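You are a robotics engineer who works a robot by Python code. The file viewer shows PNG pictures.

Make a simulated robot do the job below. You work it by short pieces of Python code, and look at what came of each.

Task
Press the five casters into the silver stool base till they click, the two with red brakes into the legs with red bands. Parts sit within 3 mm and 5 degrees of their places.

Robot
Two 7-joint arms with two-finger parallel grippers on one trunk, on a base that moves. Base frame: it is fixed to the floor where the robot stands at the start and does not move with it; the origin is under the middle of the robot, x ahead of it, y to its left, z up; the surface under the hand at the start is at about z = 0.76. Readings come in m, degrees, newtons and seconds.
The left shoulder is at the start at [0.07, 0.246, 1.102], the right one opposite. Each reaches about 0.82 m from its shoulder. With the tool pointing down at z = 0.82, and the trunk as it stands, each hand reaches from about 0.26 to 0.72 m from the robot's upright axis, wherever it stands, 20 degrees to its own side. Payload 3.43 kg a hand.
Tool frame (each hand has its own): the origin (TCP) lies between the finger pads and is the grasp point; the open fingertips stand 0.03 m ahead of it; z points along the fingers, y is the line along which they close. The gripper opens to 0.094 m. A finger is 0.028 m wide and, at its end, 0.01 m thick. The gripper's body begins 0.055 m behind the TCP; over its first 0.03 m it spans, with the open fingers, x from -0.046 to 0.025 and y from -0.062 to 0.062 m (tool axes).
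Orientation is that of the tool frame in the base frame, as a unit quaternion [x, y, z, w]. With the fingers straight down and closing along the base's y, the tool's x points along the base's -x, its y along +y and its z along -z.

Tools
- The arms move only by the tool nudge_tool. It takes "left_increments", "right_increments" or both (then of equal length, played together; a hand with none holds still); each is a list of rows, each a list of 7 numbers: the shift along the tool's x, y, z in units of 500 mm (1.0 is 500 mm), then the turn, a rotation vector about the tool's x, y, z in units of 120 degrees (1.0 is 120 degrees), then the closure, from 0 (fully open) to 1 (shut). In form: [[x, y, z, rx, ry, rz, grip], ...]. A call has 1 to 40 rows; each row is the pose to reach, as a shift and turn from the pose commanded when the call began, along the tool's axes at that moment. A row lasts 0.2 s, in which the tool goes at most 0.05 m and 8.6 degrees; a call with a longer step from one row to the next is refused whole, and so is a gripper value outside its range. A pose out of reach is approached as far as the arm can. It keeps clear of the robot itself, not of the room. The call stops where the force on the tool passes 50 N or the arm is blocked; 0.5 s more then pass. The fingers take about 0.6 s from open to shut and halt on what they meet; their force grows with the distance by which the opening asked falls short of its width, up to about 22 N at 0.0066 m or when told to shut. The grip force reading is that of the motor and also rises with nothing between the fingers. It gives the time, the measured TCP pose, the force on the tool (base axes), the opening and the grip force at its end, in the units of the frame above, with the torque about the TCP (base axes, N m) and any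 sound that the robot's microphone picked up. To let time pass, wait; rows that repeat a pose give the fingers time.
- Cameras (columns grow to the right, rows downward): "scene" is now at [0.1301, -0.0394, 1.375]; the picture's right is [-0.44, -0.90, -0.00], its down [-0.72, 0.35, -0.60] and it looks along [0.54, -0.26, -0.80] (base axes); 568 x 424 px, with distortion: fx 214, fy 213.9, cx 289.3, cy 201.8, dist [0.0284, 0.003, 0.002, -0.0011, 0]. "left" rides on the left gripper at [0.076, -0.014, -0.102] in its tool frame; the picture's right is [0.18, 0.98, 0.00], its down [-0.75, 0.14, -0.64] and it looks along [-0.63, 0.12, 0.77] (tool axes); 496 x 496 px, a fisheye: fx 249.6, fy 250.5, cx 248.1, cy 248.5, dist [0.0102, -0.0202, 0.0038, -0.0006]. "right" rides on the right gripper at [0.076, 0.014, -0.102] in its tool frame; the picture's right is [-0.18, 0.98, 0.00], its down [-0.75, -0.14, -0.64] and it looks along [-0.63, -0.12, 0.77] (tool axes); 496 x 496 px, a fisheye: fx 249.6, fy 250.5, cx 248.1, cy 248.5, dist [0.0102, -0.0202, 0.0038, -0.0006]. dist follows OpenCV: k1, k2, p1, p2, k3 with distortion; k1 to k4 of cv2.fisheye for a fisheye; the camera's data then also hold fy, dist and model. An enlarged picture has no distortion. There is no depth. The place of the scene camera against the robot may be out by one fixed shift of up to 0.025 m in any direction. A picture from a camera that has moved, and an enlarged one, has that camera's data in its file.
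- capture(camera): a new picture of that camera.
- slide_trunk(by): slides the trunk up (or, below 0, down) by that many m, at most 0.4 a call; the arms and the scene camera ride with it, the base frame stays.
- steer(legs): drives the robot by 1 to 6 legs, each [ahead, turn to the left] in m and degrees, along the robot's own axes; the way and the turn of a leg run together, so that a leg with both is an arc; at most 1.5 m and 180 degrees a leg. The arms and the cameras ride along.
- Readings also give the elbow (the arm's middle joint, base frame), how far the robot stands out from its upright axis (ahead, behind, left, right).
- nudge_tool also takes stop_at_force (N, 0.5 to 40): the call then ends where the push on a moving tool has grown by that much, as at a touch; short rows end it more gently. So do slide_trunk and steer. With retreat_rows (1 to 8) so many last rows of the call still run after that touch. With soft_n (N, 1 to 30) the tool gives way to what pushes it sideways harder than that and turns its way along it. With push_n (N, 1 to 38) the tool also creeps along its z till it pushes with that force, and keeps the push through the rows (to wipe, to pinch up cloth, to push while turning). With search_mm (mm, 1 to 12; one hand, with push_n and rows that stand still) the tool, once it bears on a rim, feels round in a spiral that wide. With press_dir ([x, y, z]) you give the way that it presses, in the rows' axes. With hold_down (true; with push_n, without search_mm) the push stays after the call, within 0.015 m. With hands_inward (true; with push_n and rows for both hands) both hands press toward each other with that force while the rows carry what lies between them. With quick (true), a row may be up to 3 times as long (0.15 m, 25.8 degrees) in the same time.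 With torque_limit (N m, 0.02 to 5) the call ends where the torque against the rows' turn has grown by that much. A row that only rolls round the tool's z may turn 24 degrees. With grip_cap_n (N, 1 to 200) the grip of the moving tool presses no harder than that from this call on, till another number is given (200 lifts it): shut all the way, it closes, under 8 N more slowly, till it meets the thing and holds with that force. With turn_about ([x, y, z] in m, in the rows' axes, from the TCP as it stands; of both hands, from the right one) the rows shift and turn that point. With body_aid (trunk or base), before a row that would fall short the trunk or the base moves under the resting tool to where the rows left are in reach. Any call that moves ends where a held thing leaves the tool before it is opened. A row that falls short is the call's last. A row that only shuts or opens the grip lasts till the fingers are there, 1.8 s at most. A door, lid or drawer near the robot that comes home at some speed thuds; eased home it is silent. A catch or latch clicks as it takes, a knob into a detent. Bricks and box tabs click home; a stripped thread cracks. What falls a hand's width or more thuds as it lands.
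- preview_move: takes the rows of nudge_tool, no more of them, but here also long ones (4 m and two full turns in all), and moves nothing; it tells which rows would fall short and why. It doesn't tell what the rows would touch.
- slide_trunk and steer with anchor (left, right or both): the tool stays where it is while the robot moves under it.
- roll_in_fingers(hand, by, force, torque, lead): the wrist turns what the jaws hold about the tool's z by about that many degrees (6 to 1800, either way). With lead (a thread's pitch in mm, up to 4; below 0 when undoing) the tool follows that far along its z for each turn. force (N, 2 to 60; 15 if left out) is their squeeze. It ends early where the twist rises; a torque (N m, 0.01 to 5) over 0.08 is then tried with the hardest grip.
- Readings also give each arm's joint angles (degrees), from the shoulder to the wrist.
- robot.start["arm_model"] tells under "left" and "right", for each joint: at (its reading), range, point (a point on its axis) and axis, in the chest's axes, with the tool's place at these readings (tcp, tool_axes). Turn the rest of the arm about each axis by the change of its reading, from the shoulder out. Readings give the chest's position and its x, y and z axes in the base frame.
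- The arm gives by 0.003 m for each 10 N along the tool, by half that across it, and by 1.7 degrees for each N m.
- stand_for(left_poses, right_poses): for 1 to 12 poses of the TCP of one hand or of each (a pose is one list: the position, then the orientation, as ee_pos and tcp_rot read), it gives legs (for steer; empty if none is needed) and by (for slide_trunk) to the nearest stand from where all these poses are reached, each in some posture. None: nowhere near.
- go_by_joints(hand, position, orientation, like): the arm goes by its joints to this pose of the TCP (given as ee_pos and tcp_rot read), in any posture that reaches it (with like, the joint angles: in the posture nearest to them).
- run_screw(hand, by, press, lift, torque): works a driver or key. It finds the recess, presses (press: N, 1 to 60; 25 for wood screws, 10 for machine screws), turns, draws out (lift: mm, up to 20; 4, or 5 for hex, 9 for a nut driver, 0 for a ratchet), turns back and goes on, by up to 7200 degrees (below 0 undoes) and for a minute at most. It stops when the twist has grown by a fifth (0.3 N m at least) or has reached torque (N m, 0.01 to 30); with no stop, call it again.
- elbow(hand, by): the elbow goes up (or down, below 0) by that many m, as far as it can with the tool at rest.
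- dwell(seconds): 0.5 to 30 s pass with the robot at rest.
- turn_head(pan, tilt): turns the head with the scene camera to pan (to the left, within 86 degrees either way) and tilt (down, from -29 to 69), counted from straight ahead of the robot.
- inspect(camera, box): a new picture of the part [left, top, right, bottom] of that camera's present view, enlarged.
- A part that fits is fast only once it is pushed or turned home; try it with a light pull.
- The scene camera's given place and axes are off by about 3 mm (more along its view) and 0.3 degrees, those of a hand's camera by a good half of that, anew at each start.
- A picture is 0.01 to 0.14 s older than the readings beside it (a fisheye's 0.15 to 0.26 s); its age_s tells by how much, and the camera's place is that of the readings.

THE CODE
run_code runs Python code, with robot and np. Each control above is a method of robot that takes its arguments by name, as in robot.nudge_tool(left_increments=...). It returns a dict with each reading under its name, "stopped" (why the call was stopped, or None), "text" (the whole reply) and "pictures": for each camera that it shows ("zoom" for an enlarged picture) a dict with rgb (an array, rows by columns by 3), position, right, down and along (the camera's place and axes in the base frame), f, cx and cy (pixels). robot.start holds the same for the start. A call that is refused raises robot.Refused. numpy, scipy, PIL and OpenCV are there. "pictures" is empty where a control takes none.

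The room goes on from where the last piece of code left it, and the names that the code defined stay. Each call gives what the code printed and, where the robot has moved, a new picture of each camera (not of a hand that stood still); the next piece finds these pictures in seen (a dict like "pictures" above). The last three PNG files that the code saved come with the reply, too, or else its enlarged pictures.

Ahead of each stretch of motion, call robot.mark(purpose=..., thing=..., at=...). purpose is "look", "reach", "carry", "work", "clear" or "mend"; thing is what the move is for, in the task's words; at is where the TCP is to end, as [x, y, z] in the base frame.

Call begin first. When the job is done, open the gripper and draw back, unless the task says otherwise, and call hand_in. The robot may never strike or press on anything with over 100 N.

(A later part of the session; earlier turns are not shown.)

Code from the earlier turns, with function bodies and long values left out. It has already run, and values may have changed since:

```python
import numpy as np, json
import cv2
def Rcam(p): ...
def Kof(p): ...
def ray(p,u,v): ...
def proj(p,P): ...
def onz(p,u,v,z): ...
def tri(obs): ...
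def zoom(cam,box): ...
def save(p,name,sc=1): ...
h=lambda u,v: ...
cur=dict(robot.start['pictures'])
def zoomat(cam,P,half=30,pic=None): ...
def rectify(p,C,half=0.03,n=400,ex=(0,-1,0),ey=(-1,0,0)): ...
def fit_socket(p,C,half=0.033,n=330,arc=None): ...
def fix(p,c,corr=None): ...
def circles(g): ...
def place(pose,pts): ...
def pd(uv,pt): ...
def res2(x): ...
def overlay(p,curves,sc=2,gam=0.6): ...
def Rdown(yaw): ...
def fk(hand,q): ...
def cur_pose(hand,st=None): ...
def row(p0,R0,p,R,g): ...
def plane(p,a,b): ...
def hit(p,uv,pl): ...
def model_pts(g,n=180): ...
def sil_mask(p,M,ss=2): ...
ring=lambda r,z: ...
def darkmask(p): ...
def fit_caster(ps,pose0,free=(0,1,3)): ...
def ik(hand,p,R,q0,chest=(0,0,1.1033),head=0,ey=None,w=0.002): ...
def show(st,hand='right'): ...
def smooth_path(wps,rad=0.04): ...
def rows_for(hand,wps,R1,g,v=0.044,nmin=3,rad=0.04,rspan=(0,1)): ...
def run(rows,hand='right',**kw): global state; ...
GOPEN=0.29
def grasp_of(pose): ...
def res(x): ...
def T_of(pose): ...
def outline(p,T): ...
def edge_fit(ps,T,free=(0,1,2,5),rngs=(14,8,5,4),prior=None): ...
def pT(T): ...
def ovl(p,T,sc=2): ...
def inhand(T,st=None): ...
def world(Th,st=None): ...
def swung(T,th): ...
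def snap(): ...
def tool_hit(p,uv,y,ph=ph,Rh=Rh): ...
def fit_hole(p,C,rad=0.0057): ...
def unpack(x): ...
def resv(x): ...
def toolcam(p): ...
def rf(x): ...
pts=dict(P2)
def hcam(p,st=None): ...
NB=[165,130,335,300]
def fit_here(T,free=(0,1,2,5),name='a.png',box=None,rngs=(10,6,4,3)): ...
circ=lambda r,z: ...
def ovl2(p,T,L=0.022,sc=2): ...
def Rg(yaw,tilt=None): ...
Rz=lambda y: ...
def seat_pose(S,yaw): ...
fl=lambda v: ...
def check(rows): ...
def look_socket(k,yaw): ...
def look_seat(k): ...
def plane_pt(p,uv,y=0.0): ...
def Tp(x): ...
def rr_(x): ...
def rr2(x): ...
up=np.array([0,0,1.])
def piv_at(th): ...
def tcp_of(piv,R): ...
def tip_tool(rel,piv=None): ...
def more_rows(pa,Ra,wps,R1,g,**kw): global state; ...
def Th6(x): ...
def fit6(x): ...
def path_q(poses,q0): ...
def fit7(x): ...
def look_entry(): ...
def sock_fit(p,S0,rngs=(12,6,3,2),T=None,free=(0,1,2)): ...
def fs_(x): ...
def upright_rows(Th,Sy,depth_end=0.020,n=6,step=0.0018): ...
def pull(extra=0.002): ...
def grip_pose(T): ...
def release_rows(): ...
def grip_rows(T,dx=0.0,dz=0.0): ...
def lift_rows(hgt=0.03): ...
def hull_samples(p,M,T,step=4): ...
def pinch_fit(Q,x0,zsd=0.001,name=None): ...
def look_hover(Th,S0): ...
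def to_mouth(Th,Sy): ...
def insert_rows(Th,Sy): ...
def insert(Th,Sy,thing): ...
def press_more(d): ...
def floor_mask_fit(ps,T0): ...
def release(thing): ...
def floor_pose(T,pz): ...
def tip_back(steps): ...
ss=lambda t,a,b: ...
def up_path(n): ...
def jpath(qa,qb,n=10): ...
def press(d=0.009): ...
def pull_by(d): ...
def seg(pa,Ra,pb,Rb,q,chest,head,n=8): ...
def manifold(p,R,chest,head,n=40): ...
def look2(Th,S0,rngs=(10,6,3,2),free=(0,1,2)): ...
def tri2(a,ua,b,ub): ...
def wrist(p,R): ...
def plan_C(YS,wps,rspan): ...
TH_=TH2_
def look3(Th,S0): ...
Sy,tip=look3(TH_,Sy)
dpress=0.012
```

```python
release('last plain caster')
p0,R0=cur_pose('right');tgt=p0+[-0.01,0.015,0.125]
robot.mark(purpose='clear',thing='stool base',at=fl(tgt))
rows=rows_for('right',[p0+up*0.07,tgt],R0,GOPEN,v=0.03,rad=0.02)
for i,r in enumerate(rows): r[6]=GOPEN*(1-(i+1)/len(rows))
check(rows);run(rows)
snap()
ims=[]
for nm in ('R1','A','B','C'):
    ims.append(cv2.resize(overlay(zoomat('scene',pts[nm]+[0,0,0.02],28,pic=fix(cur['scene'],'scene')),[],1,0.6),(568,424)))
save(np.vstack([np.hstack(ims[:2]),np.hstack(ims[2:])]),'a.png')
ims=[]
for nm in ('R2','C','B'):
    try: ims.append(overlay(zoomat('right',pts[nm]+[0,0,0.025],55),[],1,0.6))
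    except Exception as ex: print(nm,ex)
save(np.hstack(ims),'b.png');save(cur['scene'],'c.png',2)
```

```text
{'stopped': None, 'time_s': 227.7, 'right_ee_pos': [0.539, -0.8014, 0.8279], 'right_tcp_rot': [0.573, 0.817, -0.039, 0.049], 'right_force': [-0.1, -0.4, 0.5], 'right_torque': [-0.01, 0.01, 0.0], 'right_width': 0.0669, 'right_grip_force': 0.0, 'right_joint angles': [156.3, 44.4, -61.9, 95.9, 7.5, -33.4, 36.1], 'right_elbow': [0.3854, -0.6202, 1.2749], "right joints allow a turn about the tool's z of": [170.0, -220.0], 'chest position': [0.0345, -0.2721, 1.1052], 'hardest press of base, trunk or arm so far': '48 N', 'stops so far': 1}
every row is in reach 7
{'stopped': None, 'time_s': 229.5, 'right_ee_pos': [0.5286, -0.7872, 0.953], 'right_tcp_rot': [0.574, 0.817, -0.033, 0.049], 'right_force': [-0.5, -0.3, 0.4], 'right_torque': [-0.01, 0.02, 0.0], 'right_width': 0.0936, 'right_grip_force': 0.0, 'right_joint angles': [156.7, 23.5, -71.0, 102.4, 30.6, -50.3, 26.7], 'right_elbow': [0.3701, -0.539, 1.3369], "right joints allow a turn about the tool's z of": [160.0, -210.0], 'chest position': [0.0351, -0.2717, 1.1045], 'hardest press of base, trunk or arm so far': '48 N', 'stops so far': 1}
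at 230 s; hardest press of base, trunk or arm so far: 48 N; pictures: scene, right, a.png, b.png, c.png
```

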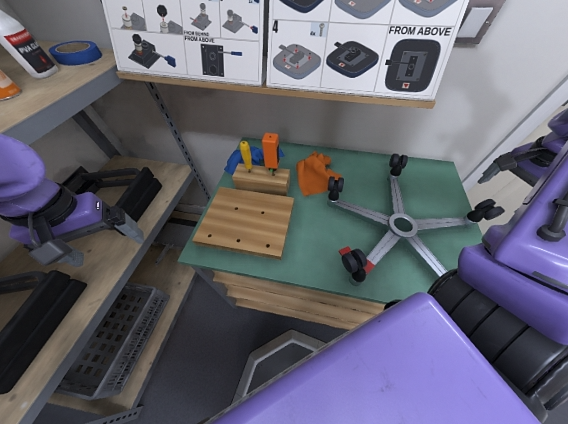

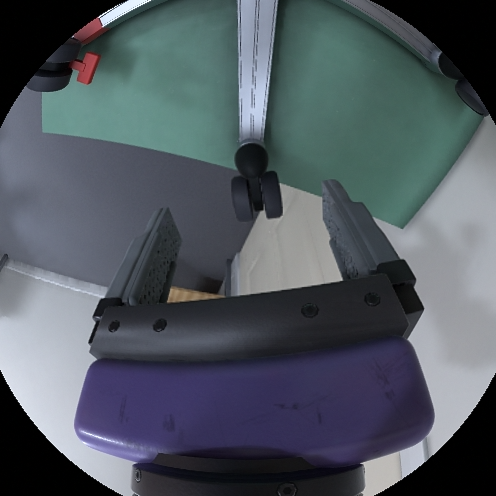

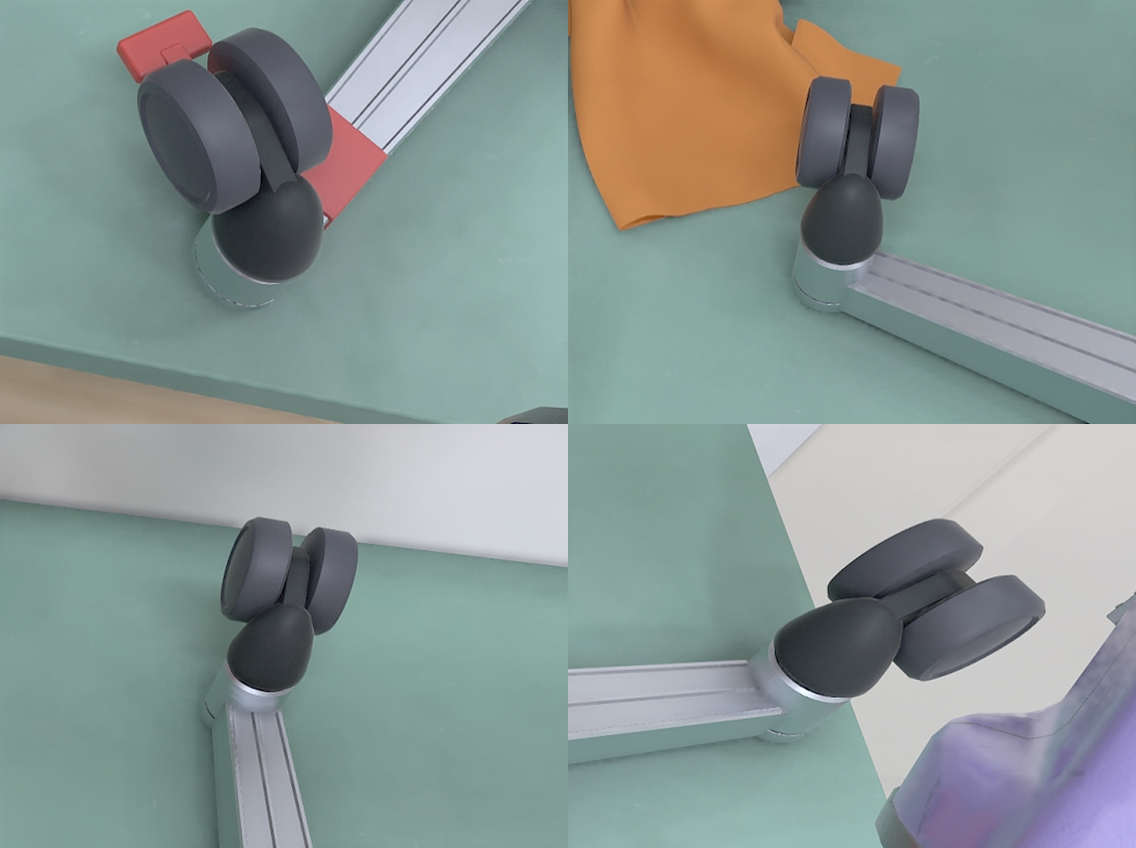

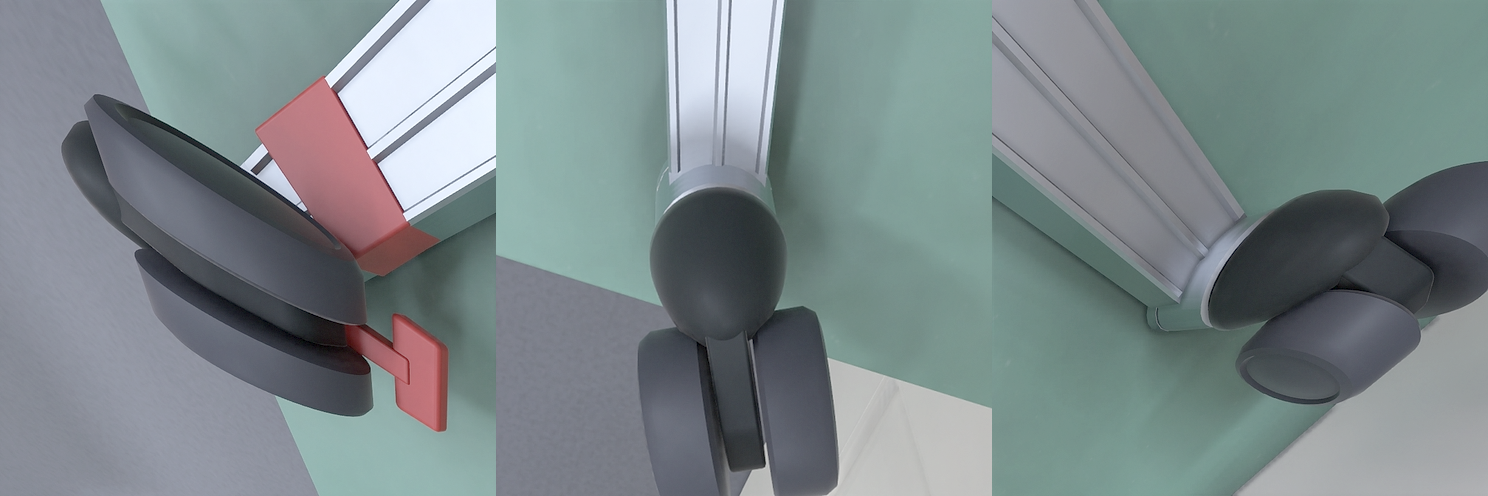

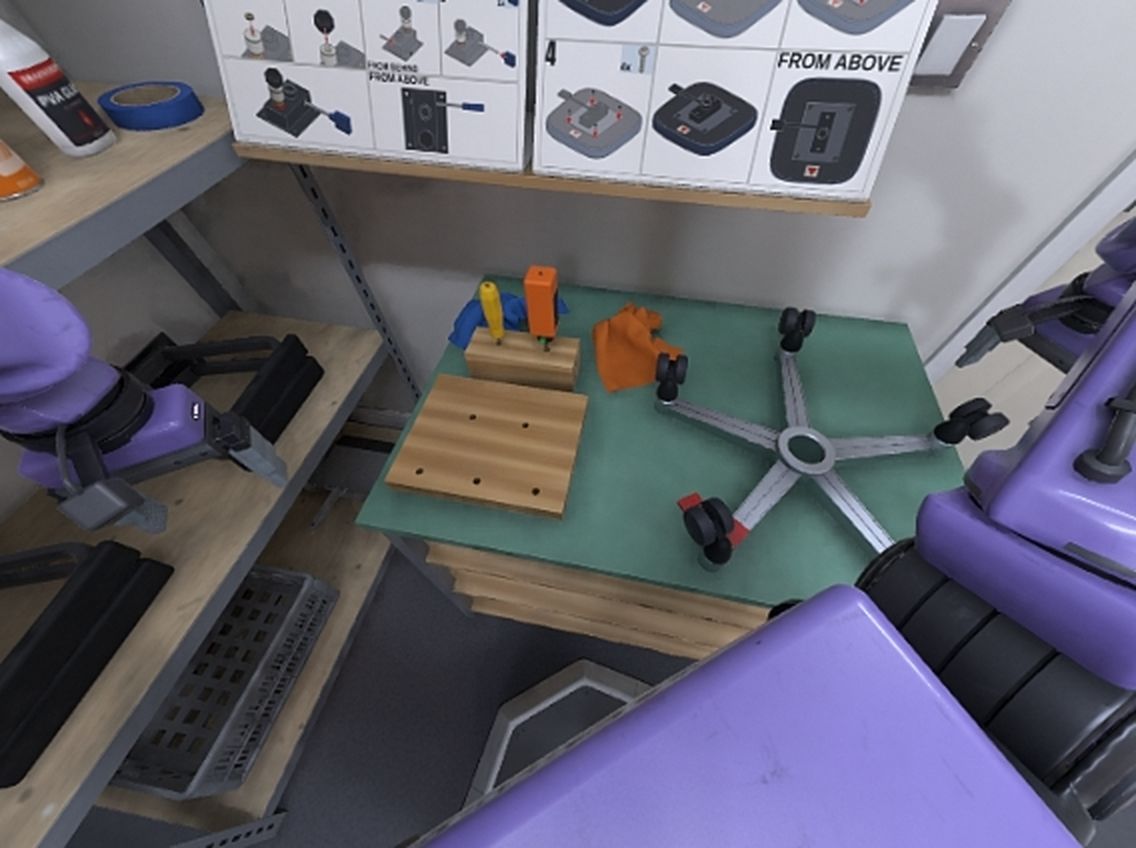

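Request:
hand_in()

```text
Handed in.
```

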